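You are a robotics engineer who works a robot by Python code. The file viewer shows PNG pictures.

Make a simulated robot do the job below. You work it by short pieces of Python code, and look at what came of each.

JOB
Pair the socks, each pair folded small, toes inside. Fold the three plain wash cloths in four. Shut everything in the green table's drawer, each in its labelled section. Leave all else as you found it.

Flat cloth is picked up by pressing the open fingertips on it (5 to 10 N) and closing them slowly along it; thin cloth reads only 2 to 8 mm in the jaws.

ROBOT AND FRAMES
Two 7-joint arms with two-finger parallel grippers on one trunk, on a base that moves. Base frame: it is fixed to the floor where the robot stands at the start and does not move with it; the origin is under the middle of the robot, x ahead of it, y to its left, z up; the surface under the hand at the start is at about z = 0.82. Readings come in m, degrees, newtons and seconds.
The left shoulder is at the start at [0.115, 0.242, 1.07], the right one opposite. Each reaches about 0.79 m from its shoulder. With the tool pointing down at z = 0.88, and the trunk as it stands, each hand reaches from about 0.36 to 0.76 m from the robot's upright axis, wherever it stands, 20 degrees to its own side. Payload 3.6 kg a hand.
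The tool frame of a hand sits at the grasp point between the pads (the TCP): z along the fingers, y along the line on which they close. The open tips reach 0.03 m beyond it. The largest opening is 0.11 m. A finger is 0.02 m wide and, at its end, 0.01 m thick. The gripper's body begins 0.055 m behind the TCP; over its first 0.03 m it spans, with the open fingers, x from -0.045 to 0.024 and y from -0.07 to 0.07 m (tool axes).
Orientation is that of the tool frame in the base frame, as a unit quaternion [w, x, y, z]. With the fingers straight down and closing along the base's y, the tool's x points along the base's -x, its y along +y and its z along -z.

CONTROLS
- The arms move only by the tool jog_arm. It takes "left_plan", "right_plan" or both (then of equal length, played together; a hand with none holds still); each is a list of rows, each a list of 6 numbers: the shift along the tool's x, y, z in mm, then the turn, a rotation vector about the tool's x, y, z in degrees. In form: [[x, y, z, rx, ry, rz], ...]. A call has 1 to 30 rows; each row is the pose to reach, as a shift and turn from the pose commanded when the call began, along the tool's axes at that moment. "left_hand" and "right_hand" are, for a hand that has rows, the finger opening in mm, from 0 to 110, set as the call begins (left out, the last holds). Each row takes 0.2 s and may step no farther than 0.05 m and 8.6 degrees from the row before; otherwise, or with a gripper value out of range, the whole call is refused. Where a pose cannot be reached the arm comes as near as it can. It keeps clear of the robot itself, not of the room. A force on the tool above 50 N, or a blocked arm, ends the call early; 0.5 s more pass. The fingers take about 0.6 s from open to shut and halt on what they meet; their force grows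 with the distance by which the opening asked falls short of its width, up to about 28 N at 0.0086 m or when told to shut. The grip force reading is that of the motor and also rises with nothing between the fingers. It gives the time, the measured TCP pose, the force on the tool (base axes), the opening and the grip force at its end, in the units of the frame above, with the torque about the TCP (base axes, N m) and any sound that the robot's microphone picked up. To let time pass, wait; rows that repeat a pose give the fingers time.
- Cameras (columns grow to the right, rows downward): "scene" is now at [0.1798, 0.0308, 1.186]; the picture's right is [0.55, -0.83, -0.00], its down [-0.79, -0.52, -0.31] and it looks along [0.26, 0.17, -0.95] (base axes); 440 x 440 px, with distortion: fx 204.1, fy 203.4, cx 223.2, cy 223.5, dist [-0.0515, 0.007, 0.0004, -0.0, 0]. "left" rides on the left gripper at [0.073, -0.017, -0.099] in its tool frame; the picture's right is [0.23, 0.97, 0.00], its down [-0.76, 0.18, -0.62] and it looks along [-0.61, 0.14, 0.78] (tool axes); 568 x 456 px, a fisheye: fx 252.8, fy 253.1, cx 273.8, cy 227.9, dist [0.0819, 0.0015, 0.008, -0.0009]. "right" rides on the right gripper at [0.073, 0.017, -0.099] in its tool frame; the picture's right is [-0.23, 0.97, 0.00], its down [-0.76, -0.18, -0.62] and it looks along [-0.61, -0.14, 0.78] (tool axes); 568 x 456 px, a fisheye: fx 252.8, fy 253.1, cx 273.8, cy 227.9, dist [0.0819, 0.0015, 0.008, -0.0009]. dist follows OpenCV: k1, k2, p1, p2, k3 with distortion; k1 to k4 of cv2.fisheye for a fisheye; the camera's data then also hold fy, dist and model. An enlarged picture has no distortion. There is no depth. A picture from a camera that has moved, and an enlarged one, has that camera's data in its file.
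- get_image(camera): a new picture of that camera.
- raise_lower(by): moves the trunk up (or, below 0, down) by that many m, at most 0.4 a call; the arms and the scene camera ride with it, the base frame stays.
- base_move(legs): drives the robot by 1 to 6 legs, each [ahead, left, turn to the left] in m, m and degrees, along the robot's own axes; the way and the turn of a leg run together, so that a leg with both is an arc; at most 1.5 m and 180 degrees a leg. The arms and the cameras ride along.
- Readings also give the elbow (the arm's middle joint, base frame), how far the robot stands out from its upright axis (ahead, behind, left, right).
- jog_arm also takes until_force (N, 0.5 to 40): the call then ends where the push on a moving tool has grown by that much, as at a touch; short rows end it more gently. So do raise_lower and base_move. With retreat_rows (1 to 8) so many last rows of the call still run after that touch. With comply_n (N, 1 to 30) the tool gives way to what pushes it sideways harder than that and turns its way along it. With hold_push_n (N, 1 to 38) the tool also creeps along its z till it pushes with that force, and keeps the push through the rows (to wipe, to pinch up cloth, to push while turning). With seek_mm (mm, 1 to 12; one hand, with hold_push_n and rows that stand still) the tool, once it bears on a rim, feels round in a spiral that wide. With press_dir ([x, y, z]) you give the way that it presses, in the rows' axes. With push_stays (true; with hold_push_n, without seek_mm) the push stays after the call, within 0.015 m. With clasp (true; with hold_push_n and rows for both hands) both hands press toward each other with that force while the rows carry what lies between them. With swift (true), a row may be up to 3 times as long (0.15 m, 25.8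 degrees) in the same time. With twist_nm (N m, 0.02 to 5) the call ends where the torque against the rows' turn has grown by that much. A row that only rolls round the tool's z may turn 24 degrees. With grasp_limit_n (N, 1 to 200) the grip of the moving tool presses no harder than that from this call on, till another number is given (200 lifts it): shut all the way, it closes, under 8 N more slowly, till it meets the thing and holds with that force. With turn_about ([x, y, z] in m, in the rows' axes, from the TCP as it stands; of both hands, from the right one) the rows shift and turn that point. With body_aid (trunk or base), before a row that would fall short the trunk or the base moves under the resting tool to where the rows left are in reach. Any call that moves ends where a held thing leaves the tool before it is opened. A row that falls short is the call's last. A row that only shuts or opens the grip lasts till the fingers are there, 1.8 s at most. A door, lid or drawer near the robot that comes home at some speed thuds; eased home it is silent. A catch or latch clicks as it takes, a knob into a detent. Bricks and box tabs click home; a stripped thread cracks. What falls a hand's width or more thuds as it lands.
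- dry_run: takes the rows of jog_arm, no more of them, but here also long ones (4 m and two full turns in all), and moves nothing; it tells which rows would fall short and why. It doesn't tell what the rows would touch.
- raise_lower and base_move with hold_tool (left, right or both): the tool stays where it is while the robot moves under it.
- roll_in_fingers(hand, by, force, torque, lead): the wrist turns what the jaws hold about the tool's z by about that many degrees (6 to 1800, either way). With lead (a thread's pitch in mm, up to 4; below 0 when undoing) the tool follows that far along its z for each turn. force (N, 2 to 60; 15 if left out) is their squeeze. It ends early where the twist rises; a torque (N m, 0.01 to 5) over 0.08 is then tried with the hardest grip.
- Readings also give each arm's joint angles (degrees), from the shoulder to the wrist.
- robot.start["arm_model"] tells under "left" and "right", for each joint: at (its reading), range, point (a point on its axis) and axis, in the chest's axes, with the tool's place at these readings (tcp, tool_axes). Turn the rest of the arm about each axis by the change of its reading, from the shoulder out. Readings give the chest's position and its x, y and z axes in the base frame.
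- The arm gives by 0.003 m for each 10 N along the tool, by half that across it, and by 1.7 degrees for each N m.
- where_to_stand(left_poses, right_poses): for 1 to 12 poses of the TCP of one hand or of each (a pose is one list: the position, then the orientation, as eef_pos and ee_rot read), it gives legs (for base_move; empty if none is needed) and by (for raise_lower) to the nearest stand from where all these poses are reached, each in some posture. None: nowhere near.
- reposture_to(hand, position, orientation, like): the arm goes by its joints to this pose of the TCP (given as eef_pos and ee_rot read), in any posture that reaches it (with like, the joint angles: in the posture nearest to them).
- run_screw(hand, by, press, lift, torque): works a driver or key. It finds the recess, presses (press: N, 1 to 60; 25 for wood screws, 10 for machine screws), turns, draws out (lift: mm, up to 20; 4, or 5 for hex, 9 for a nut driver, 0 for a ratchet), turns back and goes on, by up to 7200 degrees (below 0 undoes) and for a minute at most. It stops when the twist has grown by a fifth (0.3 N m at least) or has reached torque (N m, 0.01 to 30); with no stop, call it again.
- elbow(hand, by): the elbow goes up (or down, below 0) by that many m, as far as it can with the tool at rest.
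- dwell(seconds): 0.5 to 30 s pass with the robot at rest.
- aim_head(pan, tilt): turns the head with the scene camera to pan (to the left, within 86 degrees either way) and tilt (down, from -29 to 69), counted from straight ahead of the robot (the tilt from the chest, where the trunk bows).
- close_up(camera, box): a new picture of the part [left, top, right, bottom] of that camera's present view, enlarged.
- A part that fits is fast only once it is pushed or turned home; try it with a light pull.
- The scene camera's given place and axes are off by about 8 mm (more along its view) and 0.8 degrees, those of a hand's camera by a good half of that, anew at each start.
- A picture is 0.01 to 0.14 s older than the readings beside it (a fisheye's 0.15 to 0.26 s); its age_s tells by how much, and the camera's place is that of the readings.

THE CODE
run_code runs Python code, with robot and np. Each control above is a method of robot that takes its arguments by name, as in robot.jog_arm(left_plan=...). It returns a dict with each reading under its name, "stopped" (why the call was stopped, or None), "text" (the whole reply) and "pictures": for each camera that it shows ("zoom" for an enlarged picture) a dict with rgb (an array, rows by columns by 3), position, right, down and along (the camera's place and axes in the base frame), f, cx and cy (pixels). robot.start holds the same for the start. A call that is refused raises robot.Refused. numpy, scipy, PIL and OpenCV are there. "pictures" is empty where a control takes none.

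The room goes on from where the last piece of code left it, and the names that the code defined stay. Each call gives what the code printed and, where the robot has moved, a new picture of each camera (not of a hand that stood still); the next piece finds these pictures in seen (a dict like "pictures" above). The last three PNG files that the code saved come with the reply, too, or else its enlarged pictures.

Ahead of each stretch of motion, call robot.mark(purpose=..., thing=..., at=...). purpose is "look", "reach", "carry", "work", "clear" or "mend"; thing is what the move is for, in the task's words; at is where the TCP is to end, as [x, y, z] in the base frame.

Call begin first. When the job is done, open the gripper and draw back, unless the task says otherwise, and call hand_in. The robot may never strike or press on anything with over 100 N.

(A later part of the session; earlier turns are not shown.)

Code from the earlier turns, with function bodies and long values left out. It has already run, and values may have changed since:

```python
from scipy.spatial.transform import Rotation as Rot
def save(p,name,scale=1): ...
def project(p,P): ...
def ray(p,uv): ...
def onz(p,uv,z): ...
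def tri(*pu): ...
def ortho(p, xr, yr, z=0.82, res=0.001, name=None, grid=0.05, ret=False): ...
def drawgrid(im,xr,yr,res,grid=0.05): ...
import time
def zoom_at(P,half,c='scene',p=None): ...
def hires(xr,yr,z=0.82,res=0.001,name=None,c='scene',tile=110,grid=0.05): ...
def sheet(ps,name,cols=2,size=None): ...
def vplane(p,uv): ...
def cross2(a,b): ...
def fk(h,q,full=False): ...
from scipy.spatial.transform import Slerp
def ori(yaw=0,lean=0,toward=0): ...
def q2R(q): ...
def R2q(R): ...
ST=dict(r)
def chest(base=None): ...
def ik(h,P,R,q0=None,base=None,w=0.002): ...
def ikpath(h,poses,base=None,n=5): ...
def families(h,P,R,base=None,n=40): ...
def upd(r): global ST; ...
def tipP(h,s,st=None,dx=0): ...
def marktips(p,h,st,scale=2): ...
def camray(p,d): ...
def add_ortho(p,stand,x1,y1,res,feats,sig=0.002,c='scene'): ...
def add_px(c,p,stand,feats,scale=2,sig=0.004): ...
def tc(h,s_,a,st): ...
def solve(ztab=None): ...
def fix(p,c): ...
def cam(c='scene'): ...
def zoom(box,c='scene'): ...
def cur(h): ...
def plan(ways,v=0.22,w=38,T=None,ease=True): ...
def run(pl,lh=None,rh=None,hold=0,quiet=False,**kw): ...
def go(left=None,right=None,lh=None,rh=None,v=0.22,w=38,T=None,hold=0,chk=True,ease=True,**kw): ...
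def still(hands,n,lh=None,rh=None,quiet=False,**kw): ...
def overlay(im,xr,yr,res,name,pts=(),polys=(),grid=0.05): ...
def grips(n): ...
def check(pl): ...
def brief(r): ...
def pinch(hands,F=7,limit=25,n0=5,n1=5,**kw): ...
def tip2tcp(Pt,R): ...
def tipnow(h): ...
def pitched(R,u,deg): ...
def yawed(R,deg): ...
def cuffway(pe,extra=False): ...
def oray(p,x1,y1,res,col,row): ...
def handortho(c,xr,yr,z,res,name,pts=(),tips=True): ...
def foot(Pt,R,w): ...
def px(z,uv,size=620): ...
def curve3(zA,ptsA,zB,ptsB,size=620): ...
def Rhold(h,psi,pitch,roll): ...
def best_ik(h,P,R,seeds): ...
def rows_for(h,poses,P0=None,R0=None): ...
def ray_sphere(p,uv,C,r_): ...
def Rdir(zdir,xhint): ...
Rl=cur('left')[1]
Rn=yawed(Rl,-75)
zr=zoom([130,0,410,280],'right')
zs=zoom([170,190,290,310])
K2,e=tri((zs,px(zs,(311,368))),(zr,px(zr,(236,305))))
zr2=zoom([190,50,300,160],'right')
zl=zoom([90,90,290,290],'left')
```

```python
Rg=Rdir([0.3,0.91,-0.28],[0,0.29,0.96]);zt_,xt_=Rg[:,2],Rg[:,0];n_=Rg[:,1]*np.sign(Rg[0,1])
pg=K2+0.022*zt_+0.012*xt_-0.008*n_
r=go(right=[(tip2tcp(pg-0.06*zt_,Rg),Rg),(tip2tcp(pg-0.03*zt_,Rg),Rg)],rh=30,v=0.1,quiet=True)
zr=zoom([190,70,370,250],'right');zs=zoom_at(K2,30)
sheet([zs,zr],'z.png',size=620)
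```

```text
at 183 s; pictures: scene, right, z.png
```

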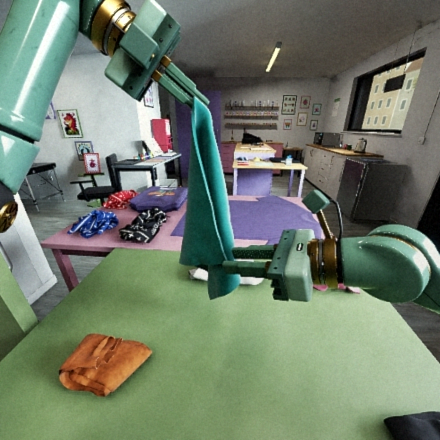

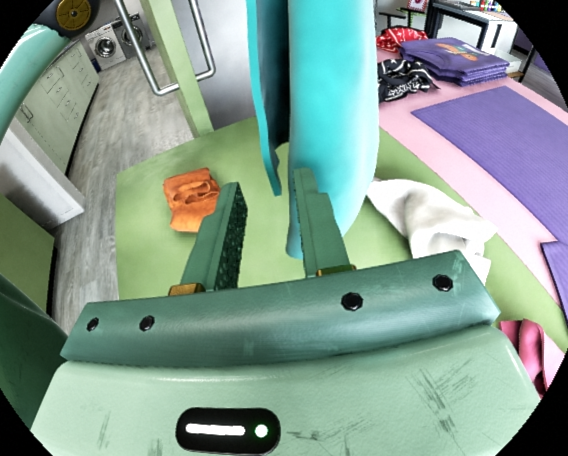

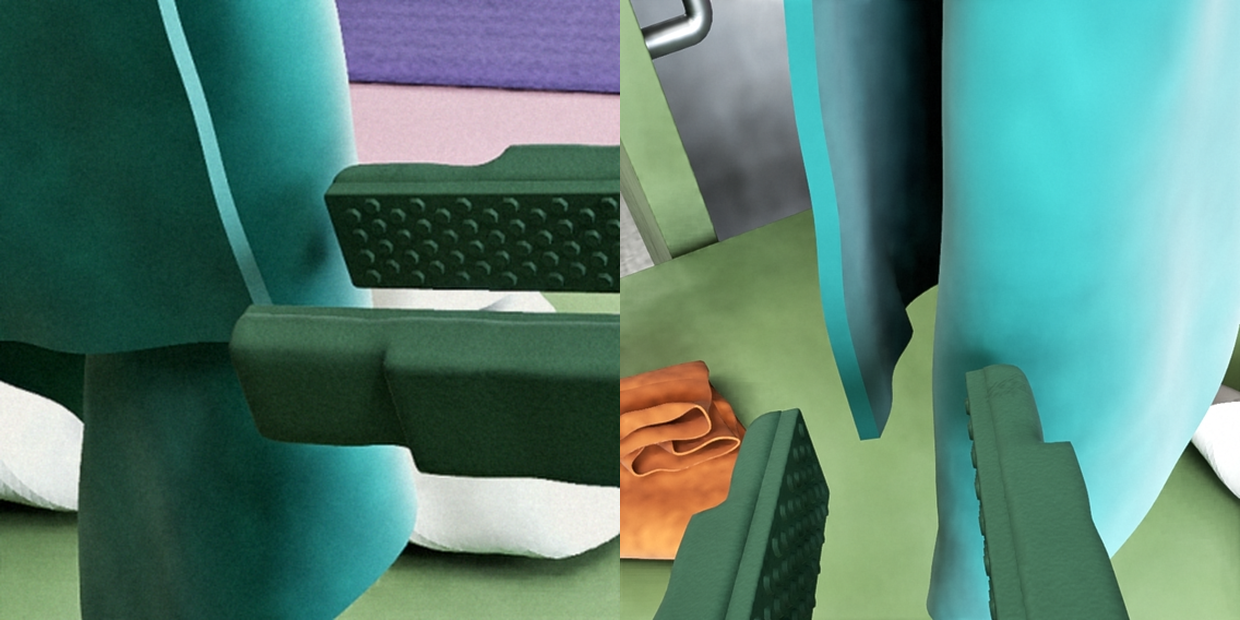

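```python
def intool(h,z,uv,axis,val):
    P,R=cur(h);o=R.T@(z['position']-P);d=R.T@ray(z,uv)[0];return o+d*(val-o[axis])/d[axis]
print('corner',intool('right',zr,px(zr,(251,438)),0,-0.012),'edge',intool('right',zr,px(zr,(222,330)),0,0.01),'hem',intool('right',zr,px(zr,(290,335)),0,-0.012))
print('lobe',intool('right',zr,px(zr,(315,380)),2,0.04),'finger',intool('right',zr,px(zr,(347,372)),0,0.01),intool('right',zr,px(zr,(180,410)),0,0.01))
print(cur('right')[1].T@(K2-cur('right')[0]),n_,Rg[:,1])
```

```text
corner [-0.012  -0.0085  0.0544] edge [ 0.01   -0.0096  0.0636] hem [-0.012  0.     0.107]
lobe [0.0055 0.0094 0.04  ] finger [0.01   0.0159 0.0311] [ 0.01   -0.0148  0.0298]
[-0.0116  0.0087  0.0374] [ 0.9538 -0.2877  0.0869] [ 0.9538 -0.2877  0.0869]
at 183 s; pictures: none, as the robot has not moved
```

```python
E=curve3(zs,[(262,302),(235,250),(205,170)],zr,[(251,438),(235,385),(220,330),(205,230),(190,110),(178,0)])
P,R=cur('right');print((E-P)@R)
```

```text
(262, 302) [0.515  0.2376 1.036 ] 0.0
(235, 250) [0.5152 0.2422 1.0458] 0.0
(205, 170) [0.5165 0.2473 1.0601] 0.0001
[[ 0.0004 -0.0051  0.0363]
 [ 0.0112 -0.0053  0.0378]
 [ 0.0263 -0.0044  0.0388]]
at 183 s; pictures: none, as the robot has not moved
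```

```python
zz=[]
for k in range(4):
    zz.append(zoom([220,110,340,230],'right'));time.sleep(0.3)
sheet(zz,'z.png',cols=4,size=380)
```

```text
at 184 s; pictures: z.png
```

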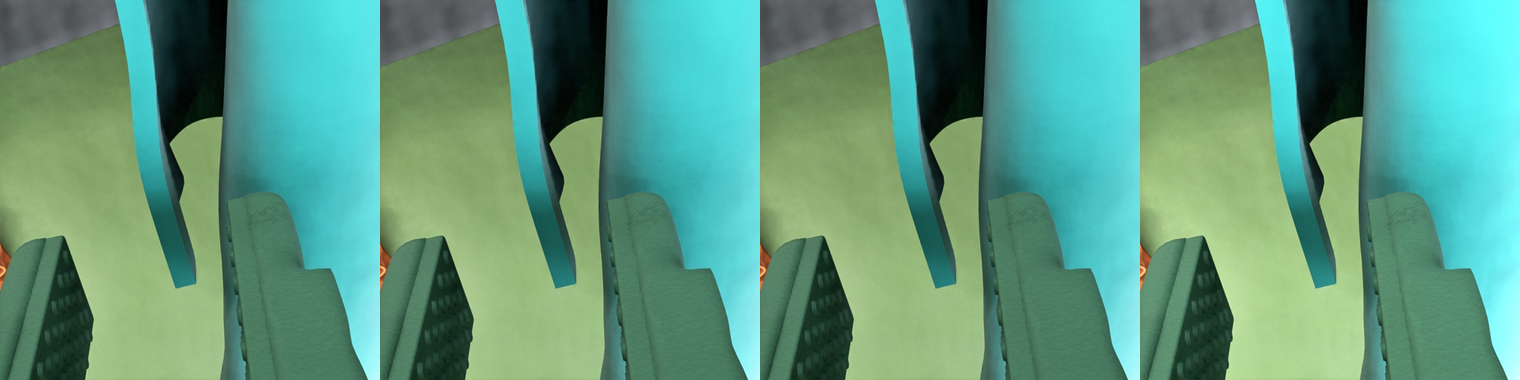

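```python
zr=zoom([220,110,340,230],'right');zs=zoom_at(K2,22)
sheet([zs,zr],'z.png',size=620)
```

```text
at 184 s; pictures: z.png
```

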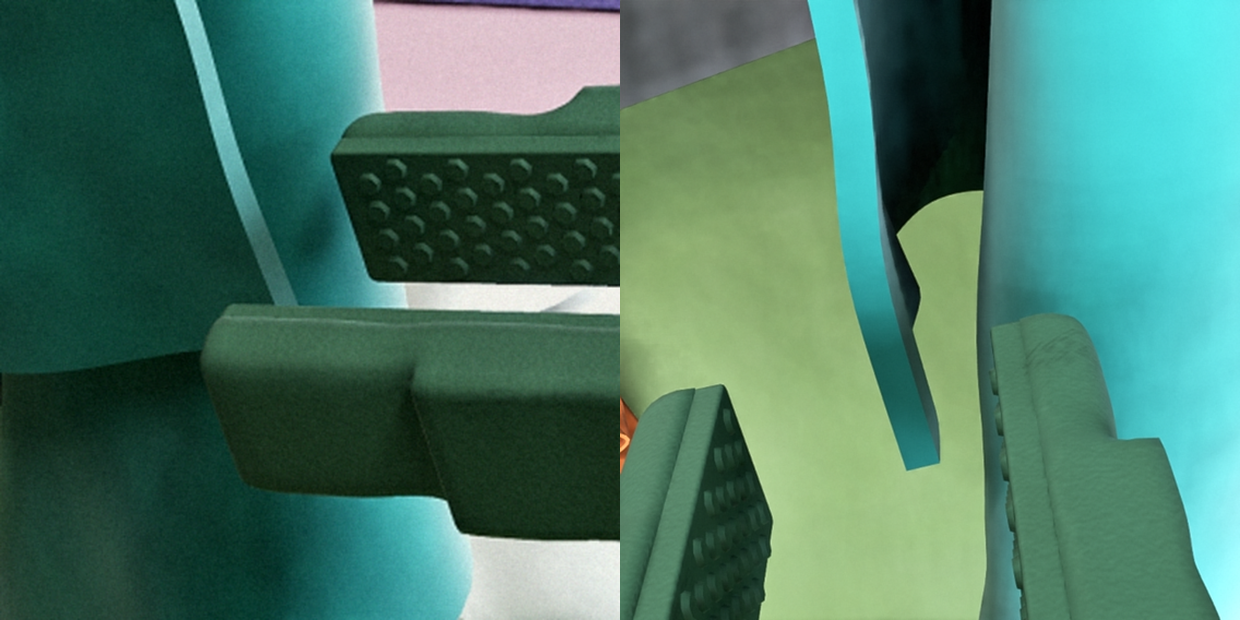

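```python
P,R=cur('right')
E=curve3(zs,[(285,300),(250,215),(215,120)],zr,[(303,467),(275,380),(245,270),(232,150),(212,0)]);Et=(E-P)@R;print(Et)
cn=intool('right',zr,px(zr,(303,467)),2,Et[0,2]-0.001);print('corner',cn)
dx=cn[0]+0.0115;dy=Et[0,1]+0.0055-0.015;dz=Et[0,2]+0.021-0.03
print(dx,dy,dz)
r=go(right=[(P+R@[dx,dy,0.001],R),(P+R@[dx,dy,dz],R)],v=0.04,quiet=True)
time.sleep(0.8)
zr=zoom([220,110,340,230],'right');zs=zoom_at(K2,22)
sheet([zs,zr],'z.png',size=620)
```

```text
(285, 300) [0.5233 0.2336 1.0305] 0.0
(250, 215) [0.5229 0.2381 1.0431] 0.0
(215, 120) [0.5235 0.2426 1.0561] 0.0
[[-0.006   0.0035  0.0367]
 [ 0.0074  0.0029  0.0371]
 [ 0.0212  0.0033  0.0377]]
corner [-0.0088  0.0038  0.0357]
0.0026959641232403193 -0.0059904745608251615 0.027746443652309008
at 186 s; pictures: scene, right, z.png
```

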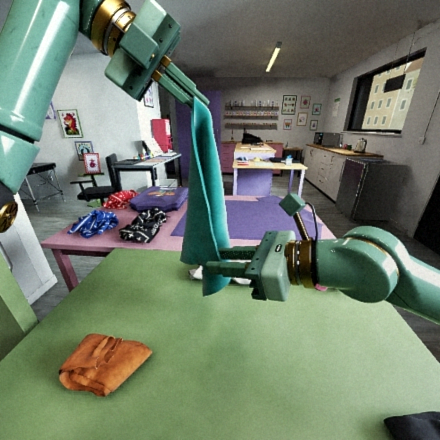

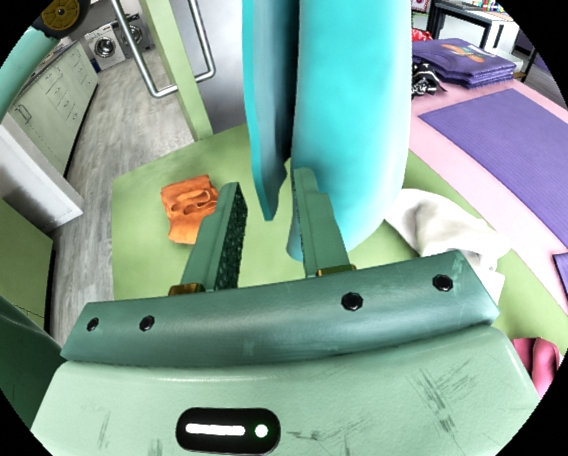

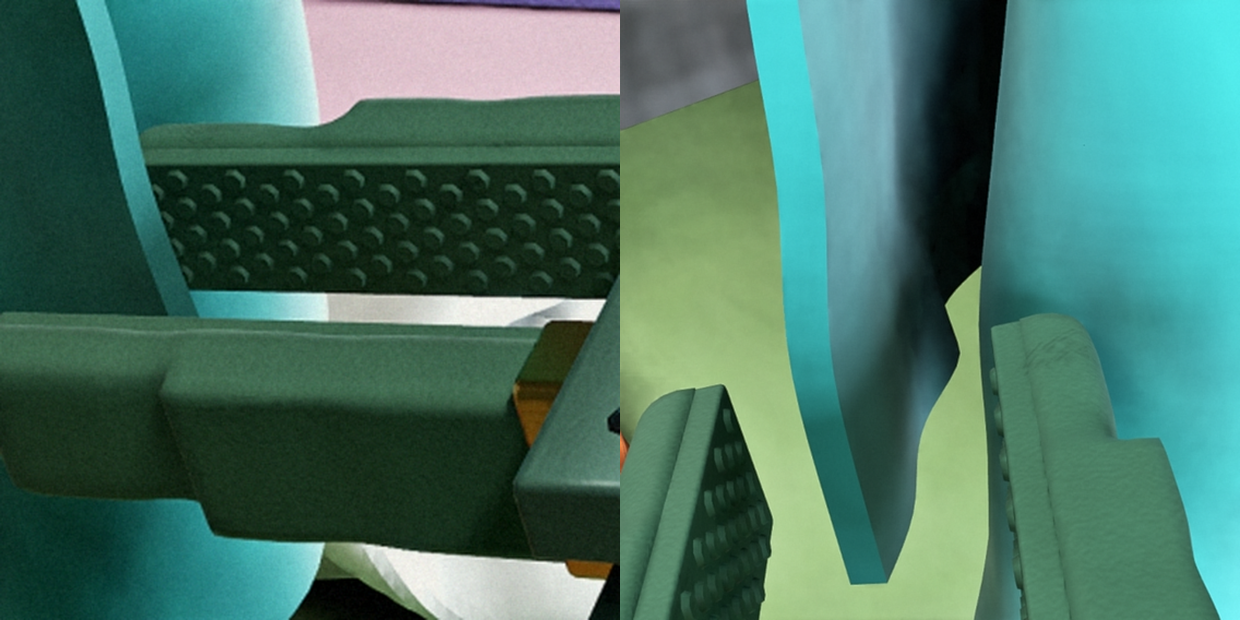

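```python
P,R=cur('right')
E=curve3(zs,[(180,312),(145,215),(118,120)],zr,[(248,582),(220,480),(192,370),(183,200),(155,0)]);Et=(E-P)@R;print(Et)
cn=intool('right',zr,px(zr,(248,582)),2,Et[0,2]-0.001);print('corner',cn)
r=go(right=[(P+R@[0,-0.009,0.004],R)],v=0.03,quiet=True)
time.sleep(0.8)
zr=zoom([220,120,340,240],'right');zs=zoom_at(K2+[0,0.01,0],22)
sheet([zs,zr],'z.png',size=620)
```

```text
(180, 312) [0.5144 0.2455 1.0339] 0.0
(145, 215) [0.5149 0.2499 1.0472] 0.0
(118, 120) [0.5171 0.2535 1.0591] 0.0
[[-0.0015 -0.0028  0.016 ]
 [ 0.0125 -0.0023  0.0163]
 [ 0.025  -0.0002  0.0169]]
corner [-0.0095 -0.0027  0.015 ]
at 188 s; pictures: scene, right, z.png
```

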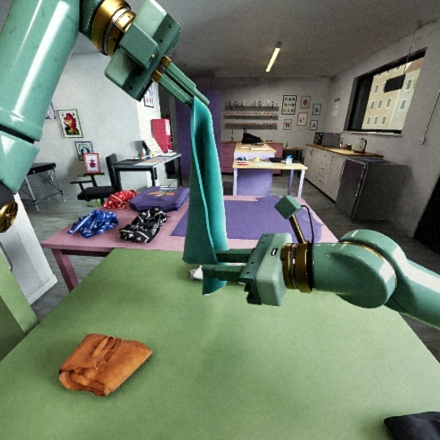

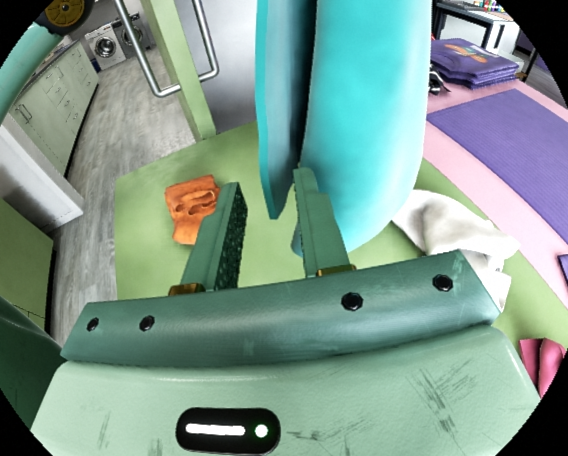

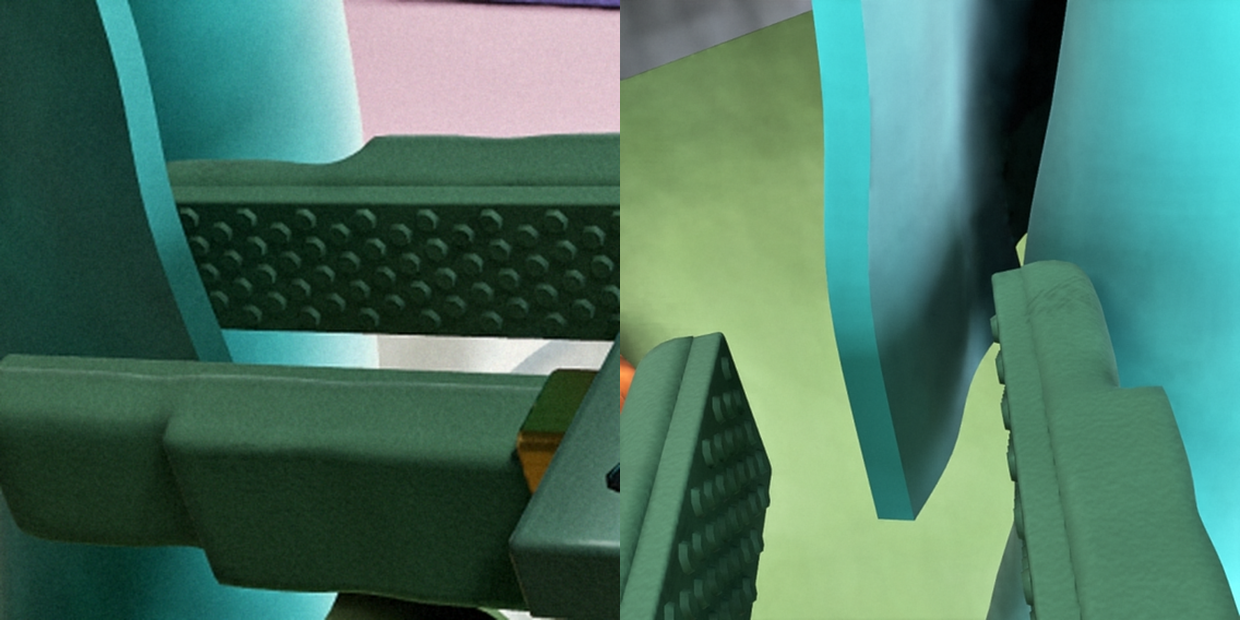

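```python
robot.mark(purpose='work',thing='teal wash cloth, grip the second corner',at=ST['right_eef_pos'])
r=still(['right'],2,rh=0)
zr=zoom([220,120,340,240],'right');zs=zoom_at(K2+[0,0.01,0],22)
sheet([zs,zr],'z.png',size=620)
print(np.linalg.norm(tipnow('left')-tipnow('right')))
```

```text
t=189.2 
 L P[0.5774, 0.3015, 1.2894] F[-0.4, 0.4, -0.1] w0.0029 g25.9 q[121, 14, -34, 57, 140, -128, -64] el[0.38, 0.51, 1.18]
 R P[0.5044, 0.2365, 1.0387] F[0.1, 0.2, 0.5] w0.0027 g28.4 q[87, 37, -65, 122, -126, 44, 2] el[0.39, -0.2, 1.0]
0.25088452953819457
at 190 s; pictures: scene, right, z.png
```

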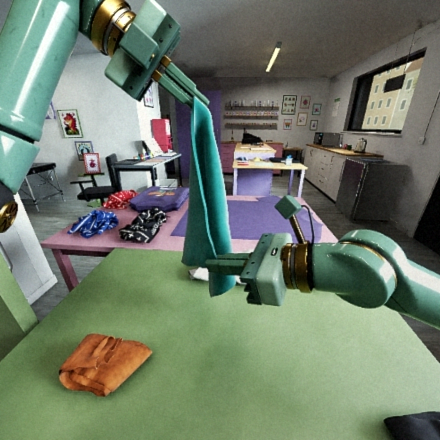

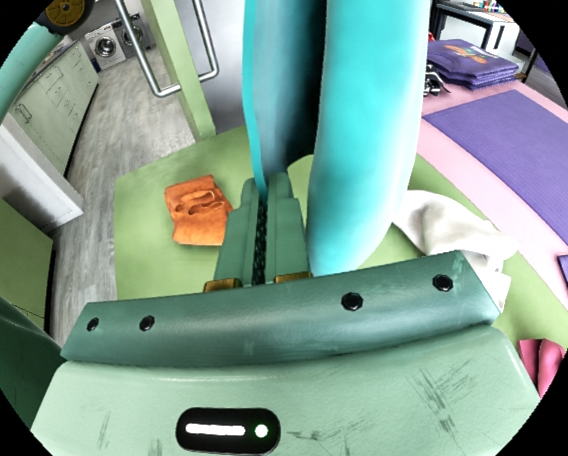

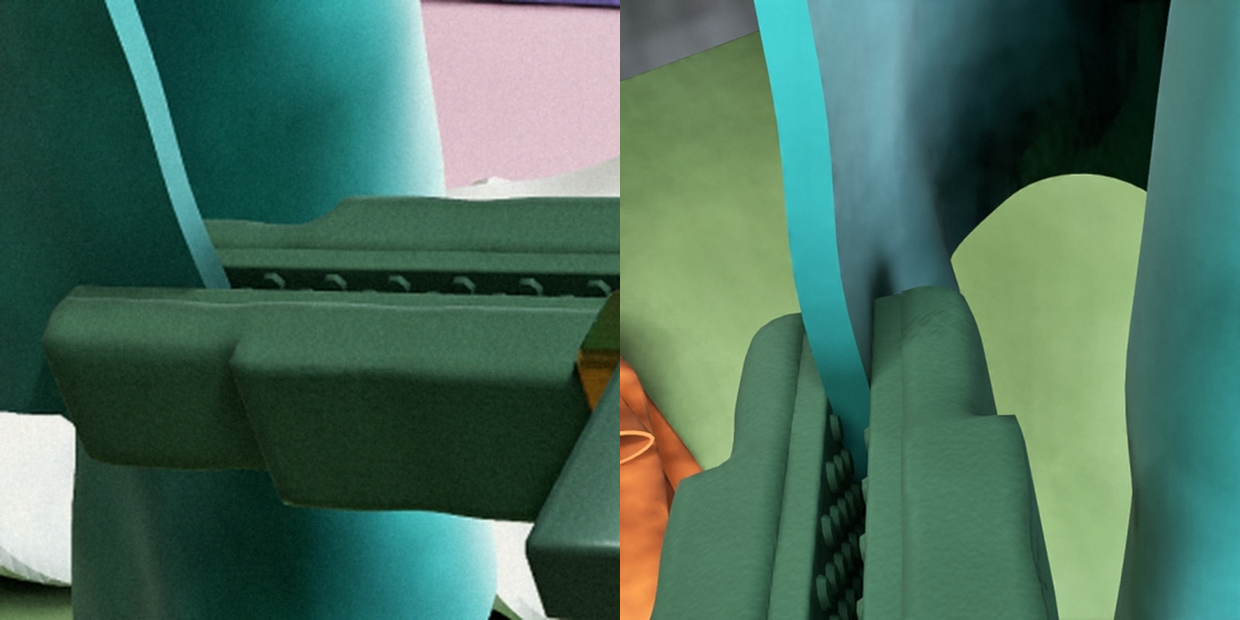

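```python
ex=np.array([np.cos(np.radians(3.6)),np.sin(np.radians(3.6)),0]);ey=np.array([-ex[1],ex[0],0]);ez=np.array([0,0,1.])
def slerp(Ra,Rb,t): return Slerp([0,1],Rot.from_matrix([Ra,Rb]))(t).as_matrix()
def two_to(Ctr,span,RLf,RRf,n=4,sag=0.01):
    tl,tr=tipnow('left'),tipnow('right');c0=(tl+tr)/2;d0=tl-tr;L0=np.linalg.norm(d0);d0/=L0;wl=[];wr=[]
    ax=np.cross(d0,ey);an=np.arctan2(np.linalg.norm(ax),d0@ey);ax/=max(np.linalg.norm(ax),1e-9)
    for t in np.linspace(0,1,n+1)[1:]:
        d=Rot.from_rotvec(ax*an*t).apply(d0)*(L0+(span-L0)*t-sag*np.sin(np.pi*t));c=c0+(np.array(Ctr)-c0)*t
        Ra=slerp(cur('left')[1],RLf,t);Rb=slerp(cur('right')[1],RRf,t)
        wl.append((tip2tcp(c+d/2,Ra),Ra));wr.append((tip2tcp(c-d/2,Rb),Rb))
    return wl,wr
RLh=Rhold('left',-90,32,3);RRh=Rhold('right',-90,32,8)
wl,wr=two_to([0.475,0.16,1.16],0.258,RLh,RRh)
robot.mark(purpose='work',thing='teal wash cloth, spread it between the hands',at=wl[-1][0].tolist())
r=go(left=wl,right=wr,v=0.12,w=30)
time.sleep(1)
save(zoom([80,120,400,440]),'z.png',2)
```

```text
t=193.3 
 L P[0.4512, 0.2905, 1.1851] F[-0.8, -0.2, -0.3] w0.0029 g25.6 q[144, 28, -78, 108, 143, -123, 34] el[0.31, 0.57, 1.26]
 R P[0.4674, 0.0259, 1.1845] F[0.4, 0.5, -0.2] w0.0027 g27.8 q[146, 49, -82, 116, -113, 115, -60] el[0.3, -0.26, 1.22]
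at 194 s; pictures: scene, right, left, z.png
```

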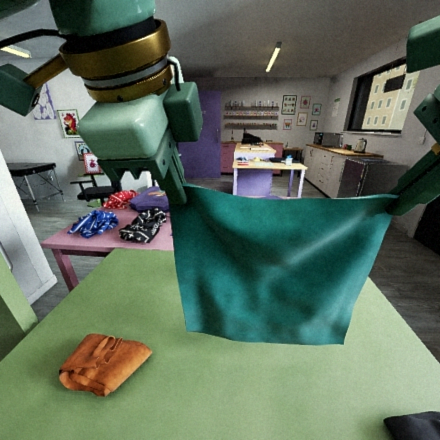

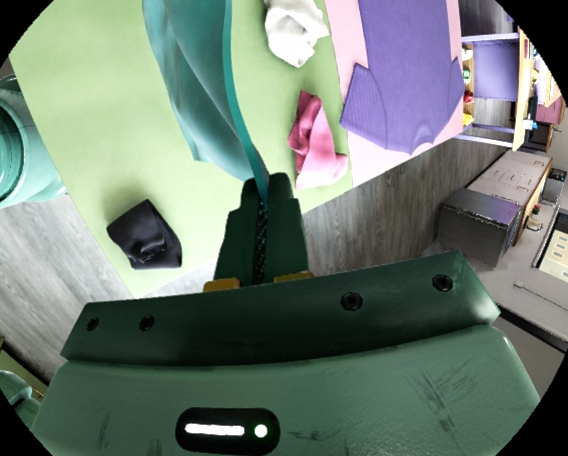

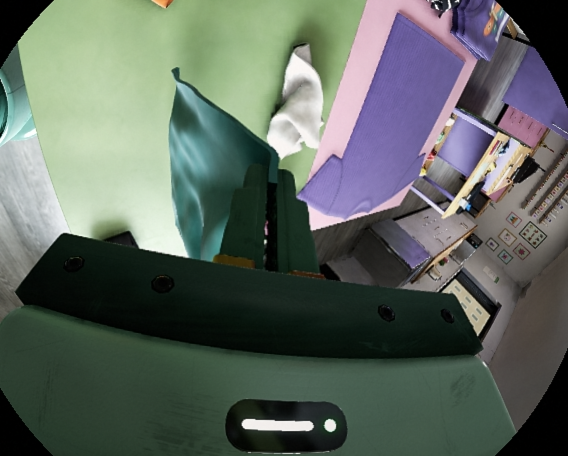

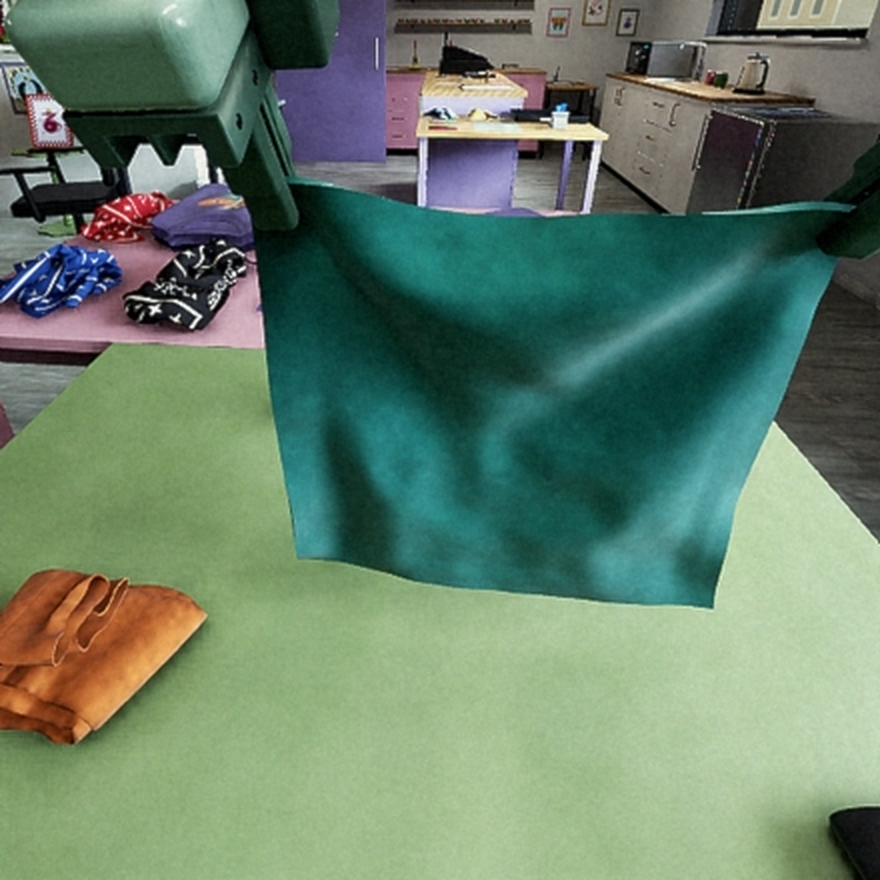

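```python
zs=zoom([80,120,400,440]);pl_=cam('left');pr_=cam('right')
BL,e1_=tri((zs,(149,278.5)),(pl_,(175,68)));BR,e2_=tri((zs,(356.5,303.5)),(pr_,(193,160)))
print(BL,e1_,BR,e2_,np.linalg.norm(BL-BR));print(tipnow('left'),tipnow('right'),np.linalg.norm(BL-tipnow('left')),np.linalg.norm(BR-tipnow('right')))
sheet([zoom([130,30,330,230],'left'),zoom([140,40,340,240],'right')],'z.png',size=620)
```

```text
[0.4703 0.3022 0.9007] [0.0006603269508534811, 0.0006594398851858624] [0.4912 0.0127 0.8807] [0.003209944434710212, 0.0032098812605308685] 0.29093316525952956
[0.4671 0.29   1.1597] [0.4829 0.0309 1.1593] 0.25928495154546355 0.27937284562154546
at 196 s; pictures: z.png
```

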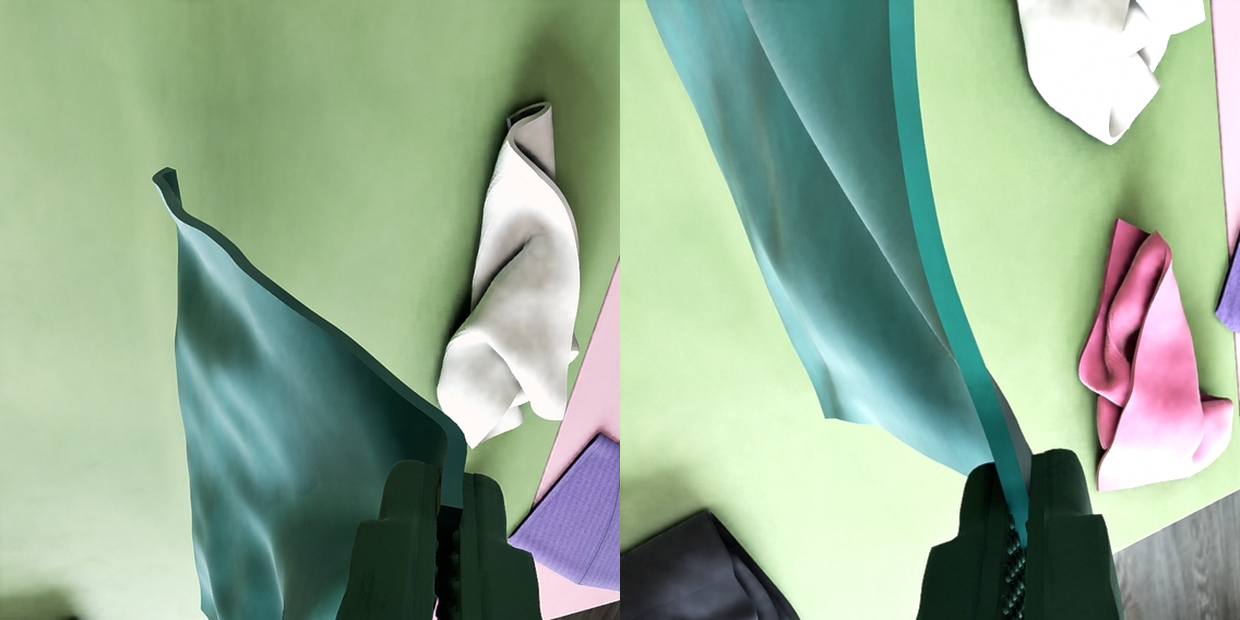

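```python
ZT0=0.817
def pair_way(c0,pts,span,RLf,RRf,dzl=0):
    wl=[];wr=[]
    for dx,h in pts:
        c=np.array([c0[0],c0[1],ZT0])+ex*dx+ez*h
        wl.append((tip2tcp(c+ey*span/2+ez*dzl/2,RLf),RLf));wr.append((tip2tcp(c-ey*span/2-ez*dzl/2,RRf),RRf))
    return wl,wr
c0=np.array([0.475,0.16])
wl,wr=pair_way(c0,[(0.0,0.285),(0.035,0.255),(0.09,0.198),(0.15,0.138)],0.265,RLh,RRh,dzl=-0.006)
robot.mark(purpose='work',thing='teal wash cloth, lay its lower half down',at=wl[-1][0].tolist())
r=go(left=wl,right=wr,v=0.11)
upd(robot.aim_head(pan=0,tilt=45))
XW,YW=(0.40,0.72),(-0.05,0.38)
overlay(hires(XW,YW,z=0.821,res=0.0005),XW,YW,0.0005,'h.png',grid=0.02)
```

```text
t=199.7 
 L P[0.6009, 0.3005, 0.9778] F[-0.3, -0.3, 0.0] w0.0029 g25.3 q[105, 27, -78, 100, 97, -107, 14] el[0.38, 0.56, 1.08]
 R P[0.6176, 0.0331, 0.9829] F[0.0, 0.5, -0.1] w0.0027 g27.7 q[116, 46, -91, 107, -130, 85, -53] el[0.37, -0.24, 1.11]
at 201 s; pictures: scene, right, left, h.png
```

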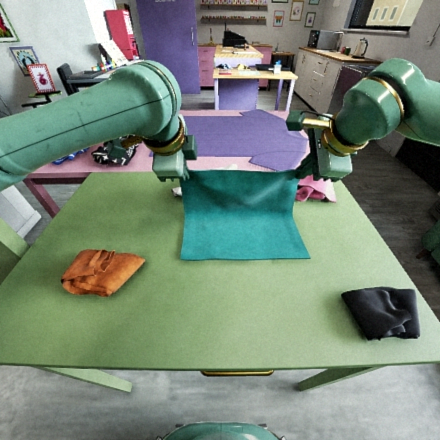

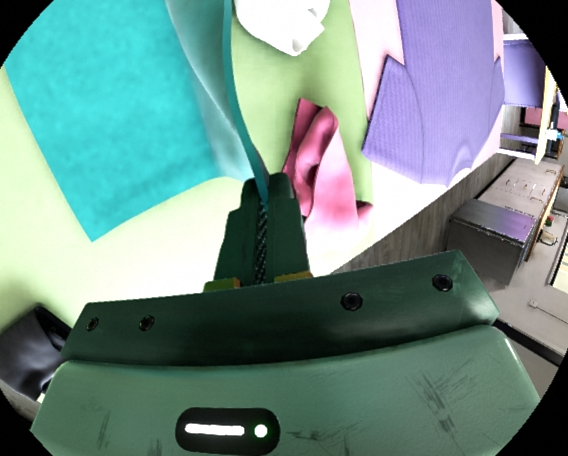

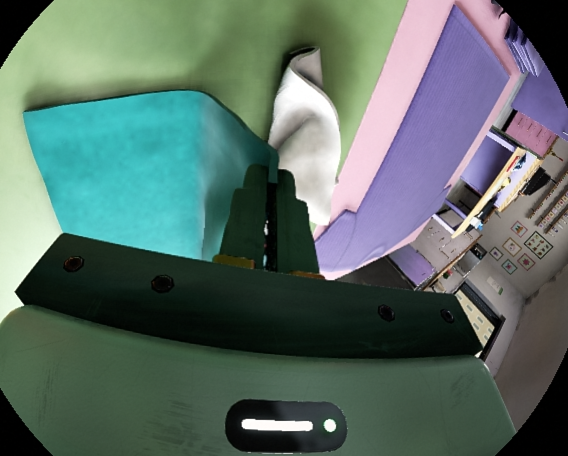

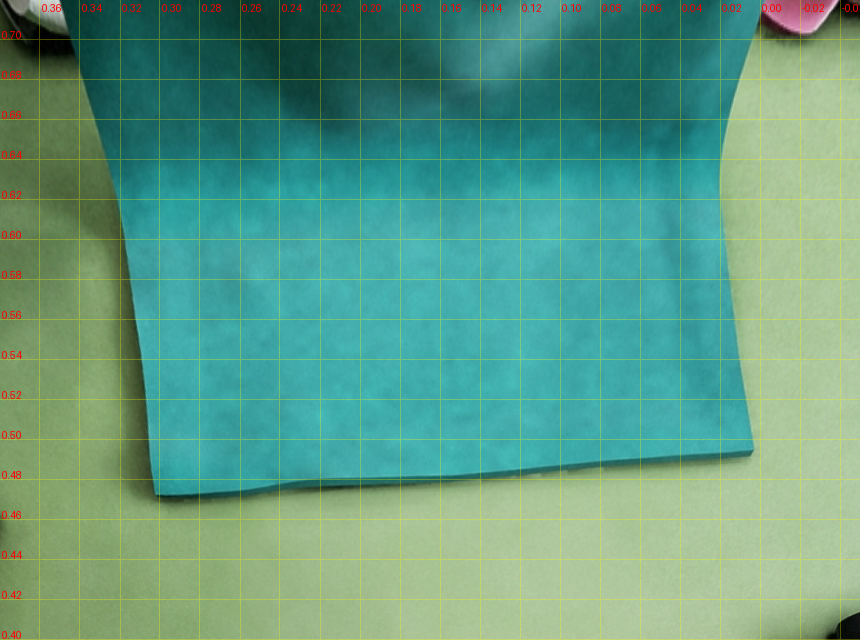

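```python
BL=np.array([0.472,0.303]);BR=np.array([0.494,0.004])
def fold1_way(BL,BR,inL,inR,pitch=38):
    e_y=np.r_[BL-BR,0];e_y/=np.linalg.norm(e_y);e_x=np.array([e_y[1],-e_y[0],0]);wl=[];wr=[]
    for dx,h,pi in[(0.115,0.118,33),(0.07,0.085,35),(0.036,0.045,pitch),(0.023,0.018,pitch)]:
        Ra=Rhold('left',-90,pi,3);Rb=Rhold('right',-90,pi,5)
        wl.append((tip2tcp(np.r_[BL,ZT0]-e_y*inL+e_x*dx+ez*h,Ra),Ra));wr.append((tip2tcp(np.r_[BR,ZT0]+e_y*inR+e_x*dx+ez*h,Rb),Rb))
    return wl,wr
wl,wr=fold1_way(BL,BR,0.015,0.012)
robot.mark(purpose='work',thing='teal wash cloth, first fold',at=wl[-1][0].tolist())
r=go(left=wl,right=wr,v=0.09)
overlay(hires(XW,YW,z=0.823,res=0.0005),XW,YW,0.0005,'h.png',[BL,BR],grid=0.02)
sheet([zoom([150,50,370,270],'left'),zoom([160,50,380,270],'right')],'z.png',size=620)
```

```text
t=203.8 
 L P[0.477, 0.2898, 0.8584] F[-0.2, -1.1, 0.0] w0.0029 g25.3 q[95, 31, -93, 130, 77, -113, 45] el[0.36, 0.58, 1.02]
 R P[0.4971, 0.0143, 0.859] F[0.0, 1.3, -0.1] w0.0027 g28.0 q[109, 57, -110, 138, -164, 84, -22] el[0.33, -0.29, 1.08]
at 204 s; pictures: scene, right, left, h.png, z.png
```

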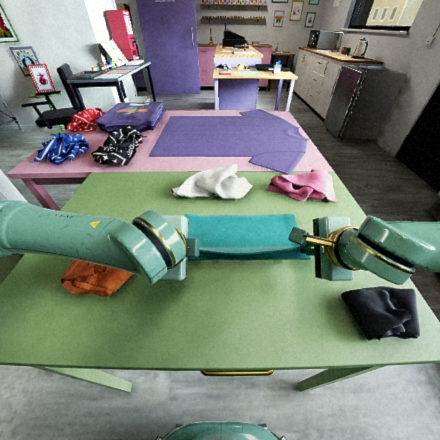

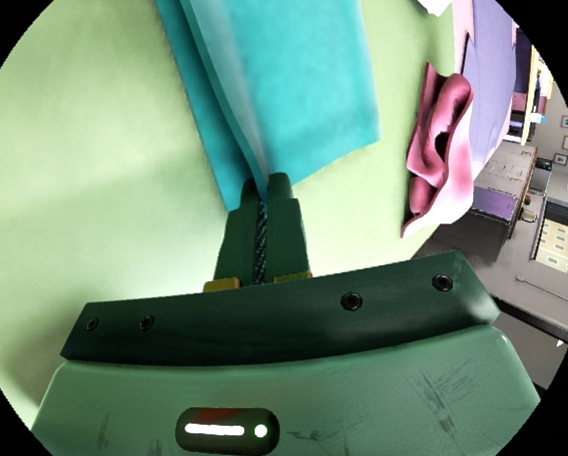

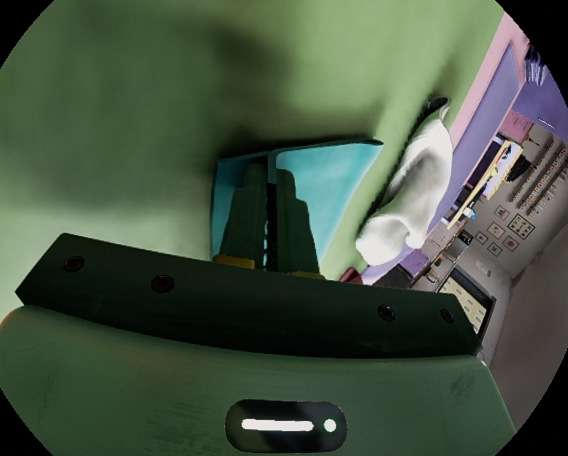

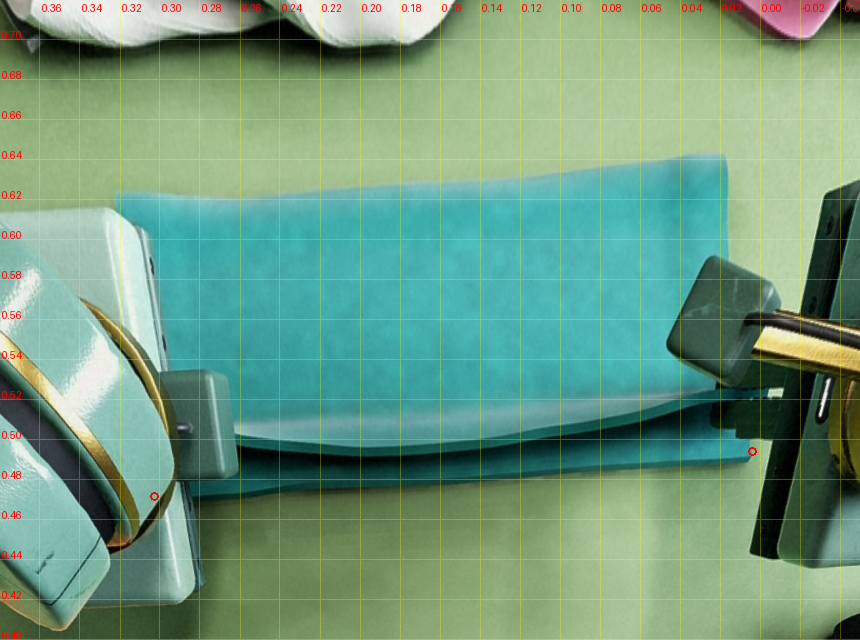

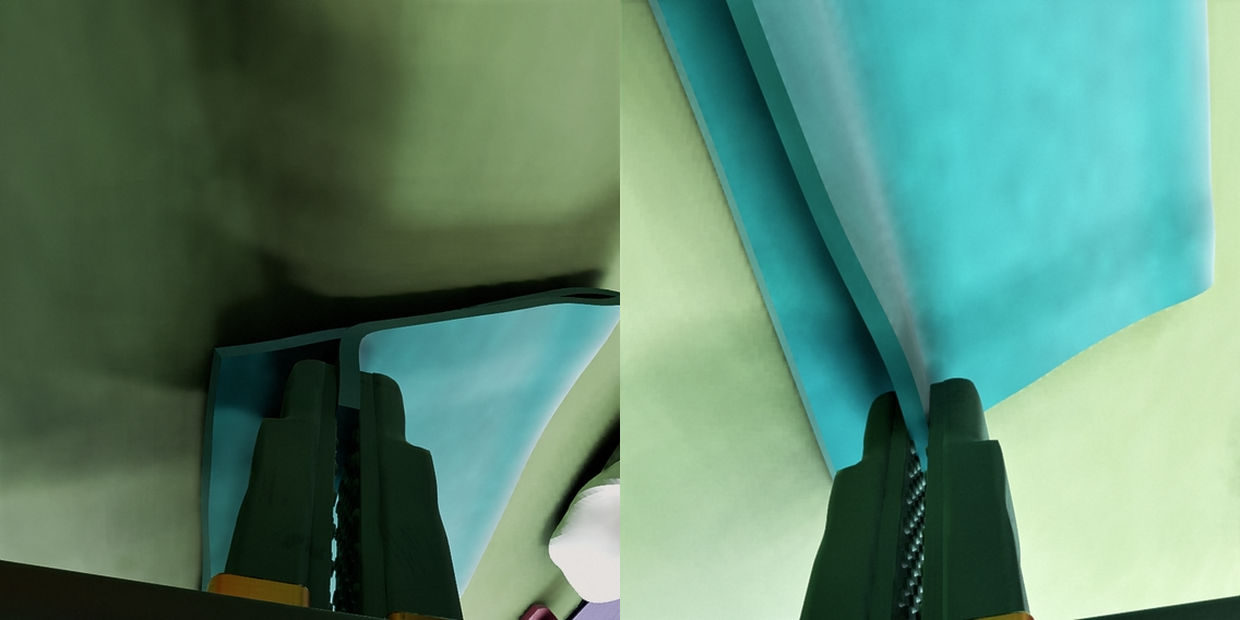

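```python
robot.mark(purpose='clear',thing='teal wash cloth, corners',at=[0.45,0.29,0.90])
r=still(['left','right'],1,lh=18,rh=18,quiet=True)
tl,tr=tipnow('left'),tipnow('right');Ra,Rb=cur('left')[1],cur('right')[1]
Rf=ori(-176)
wl=[(tip2tcp(tl-ex*0.026+ez*0.008,Ra),Ra),(tip2tcp(tl-ex*0.03+ez*0.05+ey*0.03,Ra),Ra),([0.50,0.48,0.96],Rhold('left',-80,20,0)),([0.55,0.54,0.98],Rhold('left',-70,15,0))]
wr=[(tip2tcp(tr-ex*0.026+ez*0.008,Rb),Rb),(tip2tcp(tr-ex*0.03+ez*0.05,Rb),Rb),([0.50,0.10,0.92],ori(-130,15,0)),([0.53,0.24,0.915],Rf)]
robot.mark(purpose='reach',thing='teal wash cloth, left end',at=[0.535,0.29,0.855])
r=go(left=wl,right=wr,v=0.16)
overlay(hires(XW,YW,z=0.825,res=0.0005),XW,YW,0.0005,'h.png',[BL,BR],grid=0.02)
overlay(hires(XW,YW,z=0.825,res=0.0005,c='right',tile=240),XW,YW,0.0005,'hr.png',[BL,BR],grid=0.02)
```

```text
right hand would fall short: row 2, 3 (row 2: joint 4, 5 at its end (1 is at the shoulder); short by 0.012 m and 0.0 degrees; another posture of the arm reaches the last pose; with body_aid the robot looks for a place from which the rows are in reach)
Traceback (most recent call last):
  File "code81", line 9, in <module>
    r=go(left=wl,right=wr,v=0.16)
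  File "code16", line 52, in go
    if chk and not check(pl): raise RuntimeError('out of reach')
                              ^^^^^^^^^^^^^^^^^^^^^^^^^^^^^^^^^^
RuntimeError: out of reach
at 204 s; pictures: scene, right, left
```

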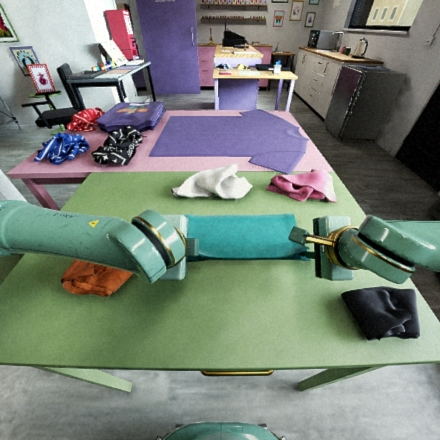

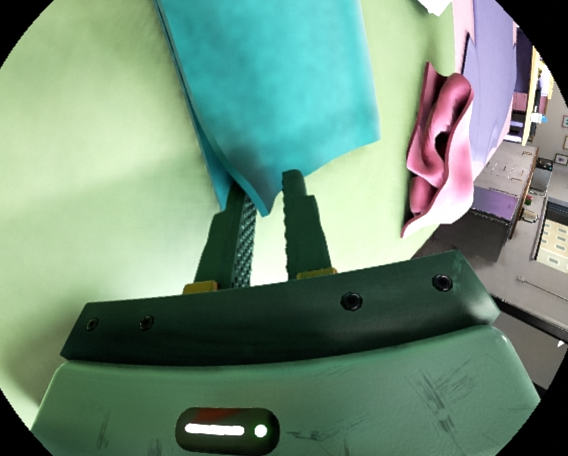

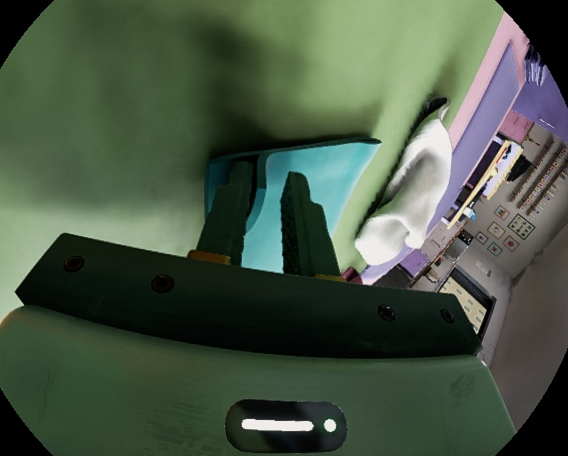

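```python
Ra1,Rb1=Rhold('left',-90,30,3),Rhold('right',-90,28,5);Ra2,Rb2=Rhold('left',-90,22,3),Rhold('right',-95,18,5)
wl=[(tip2tcp(tl-ex*0.024+ez*0.008,Ra1),Ra1),(tip2tcp(tl-ex*0.03+ez*0.05+ey*0.03,Ra2),Ra2),([0.50,0.48,0.96],Rhold('left',-80,20,0)),([0.55,0.54,0.98],Rhold('left',-70,15,0))]
wr=[(tip2tcp(tr-ex*0.024+ez*0.008,Rb1),Rb1),(tip2tcp(tr-ex*0.03+ez*0.05,Rb2),Rb2),([0.50,0.10,0.92],ori(-130,10,0)),([0.53,0.24,0.915],Rf)]
r=go(left=wl,right=wr,v=0.16)
overlay(hires(XW,YW,z=0.825,res=0.0005),XW,YW,0.0005,'h.png',[BL,BR],grid=0.02)
overlay(hires(XW,YW,z=0.825,res=0.0005,c='right',tile=240),XW,YW,0.0005,'hr.png',[BL,BR],grid=0.02)
```

```text
t=208.4 
 L P[0.5489, 0.5404, 0.9796] F[-0.1, -0.2, 0.4] w0.0178 g0.0 q[108, 58, -76, 100, 122, -115, 9] el[0.27, 0.69, 1.08]
 R P[0.5298, 0.2405, 0.9142] F[0.3, -0.2, -0.2] w0.0178 g0.0 q[110, 5, -89, 79, -123, 112, 37] el[0.43, -0.03, 1.09]
at 208 s; pictures: scene, right, left, h.png, hr.png
```

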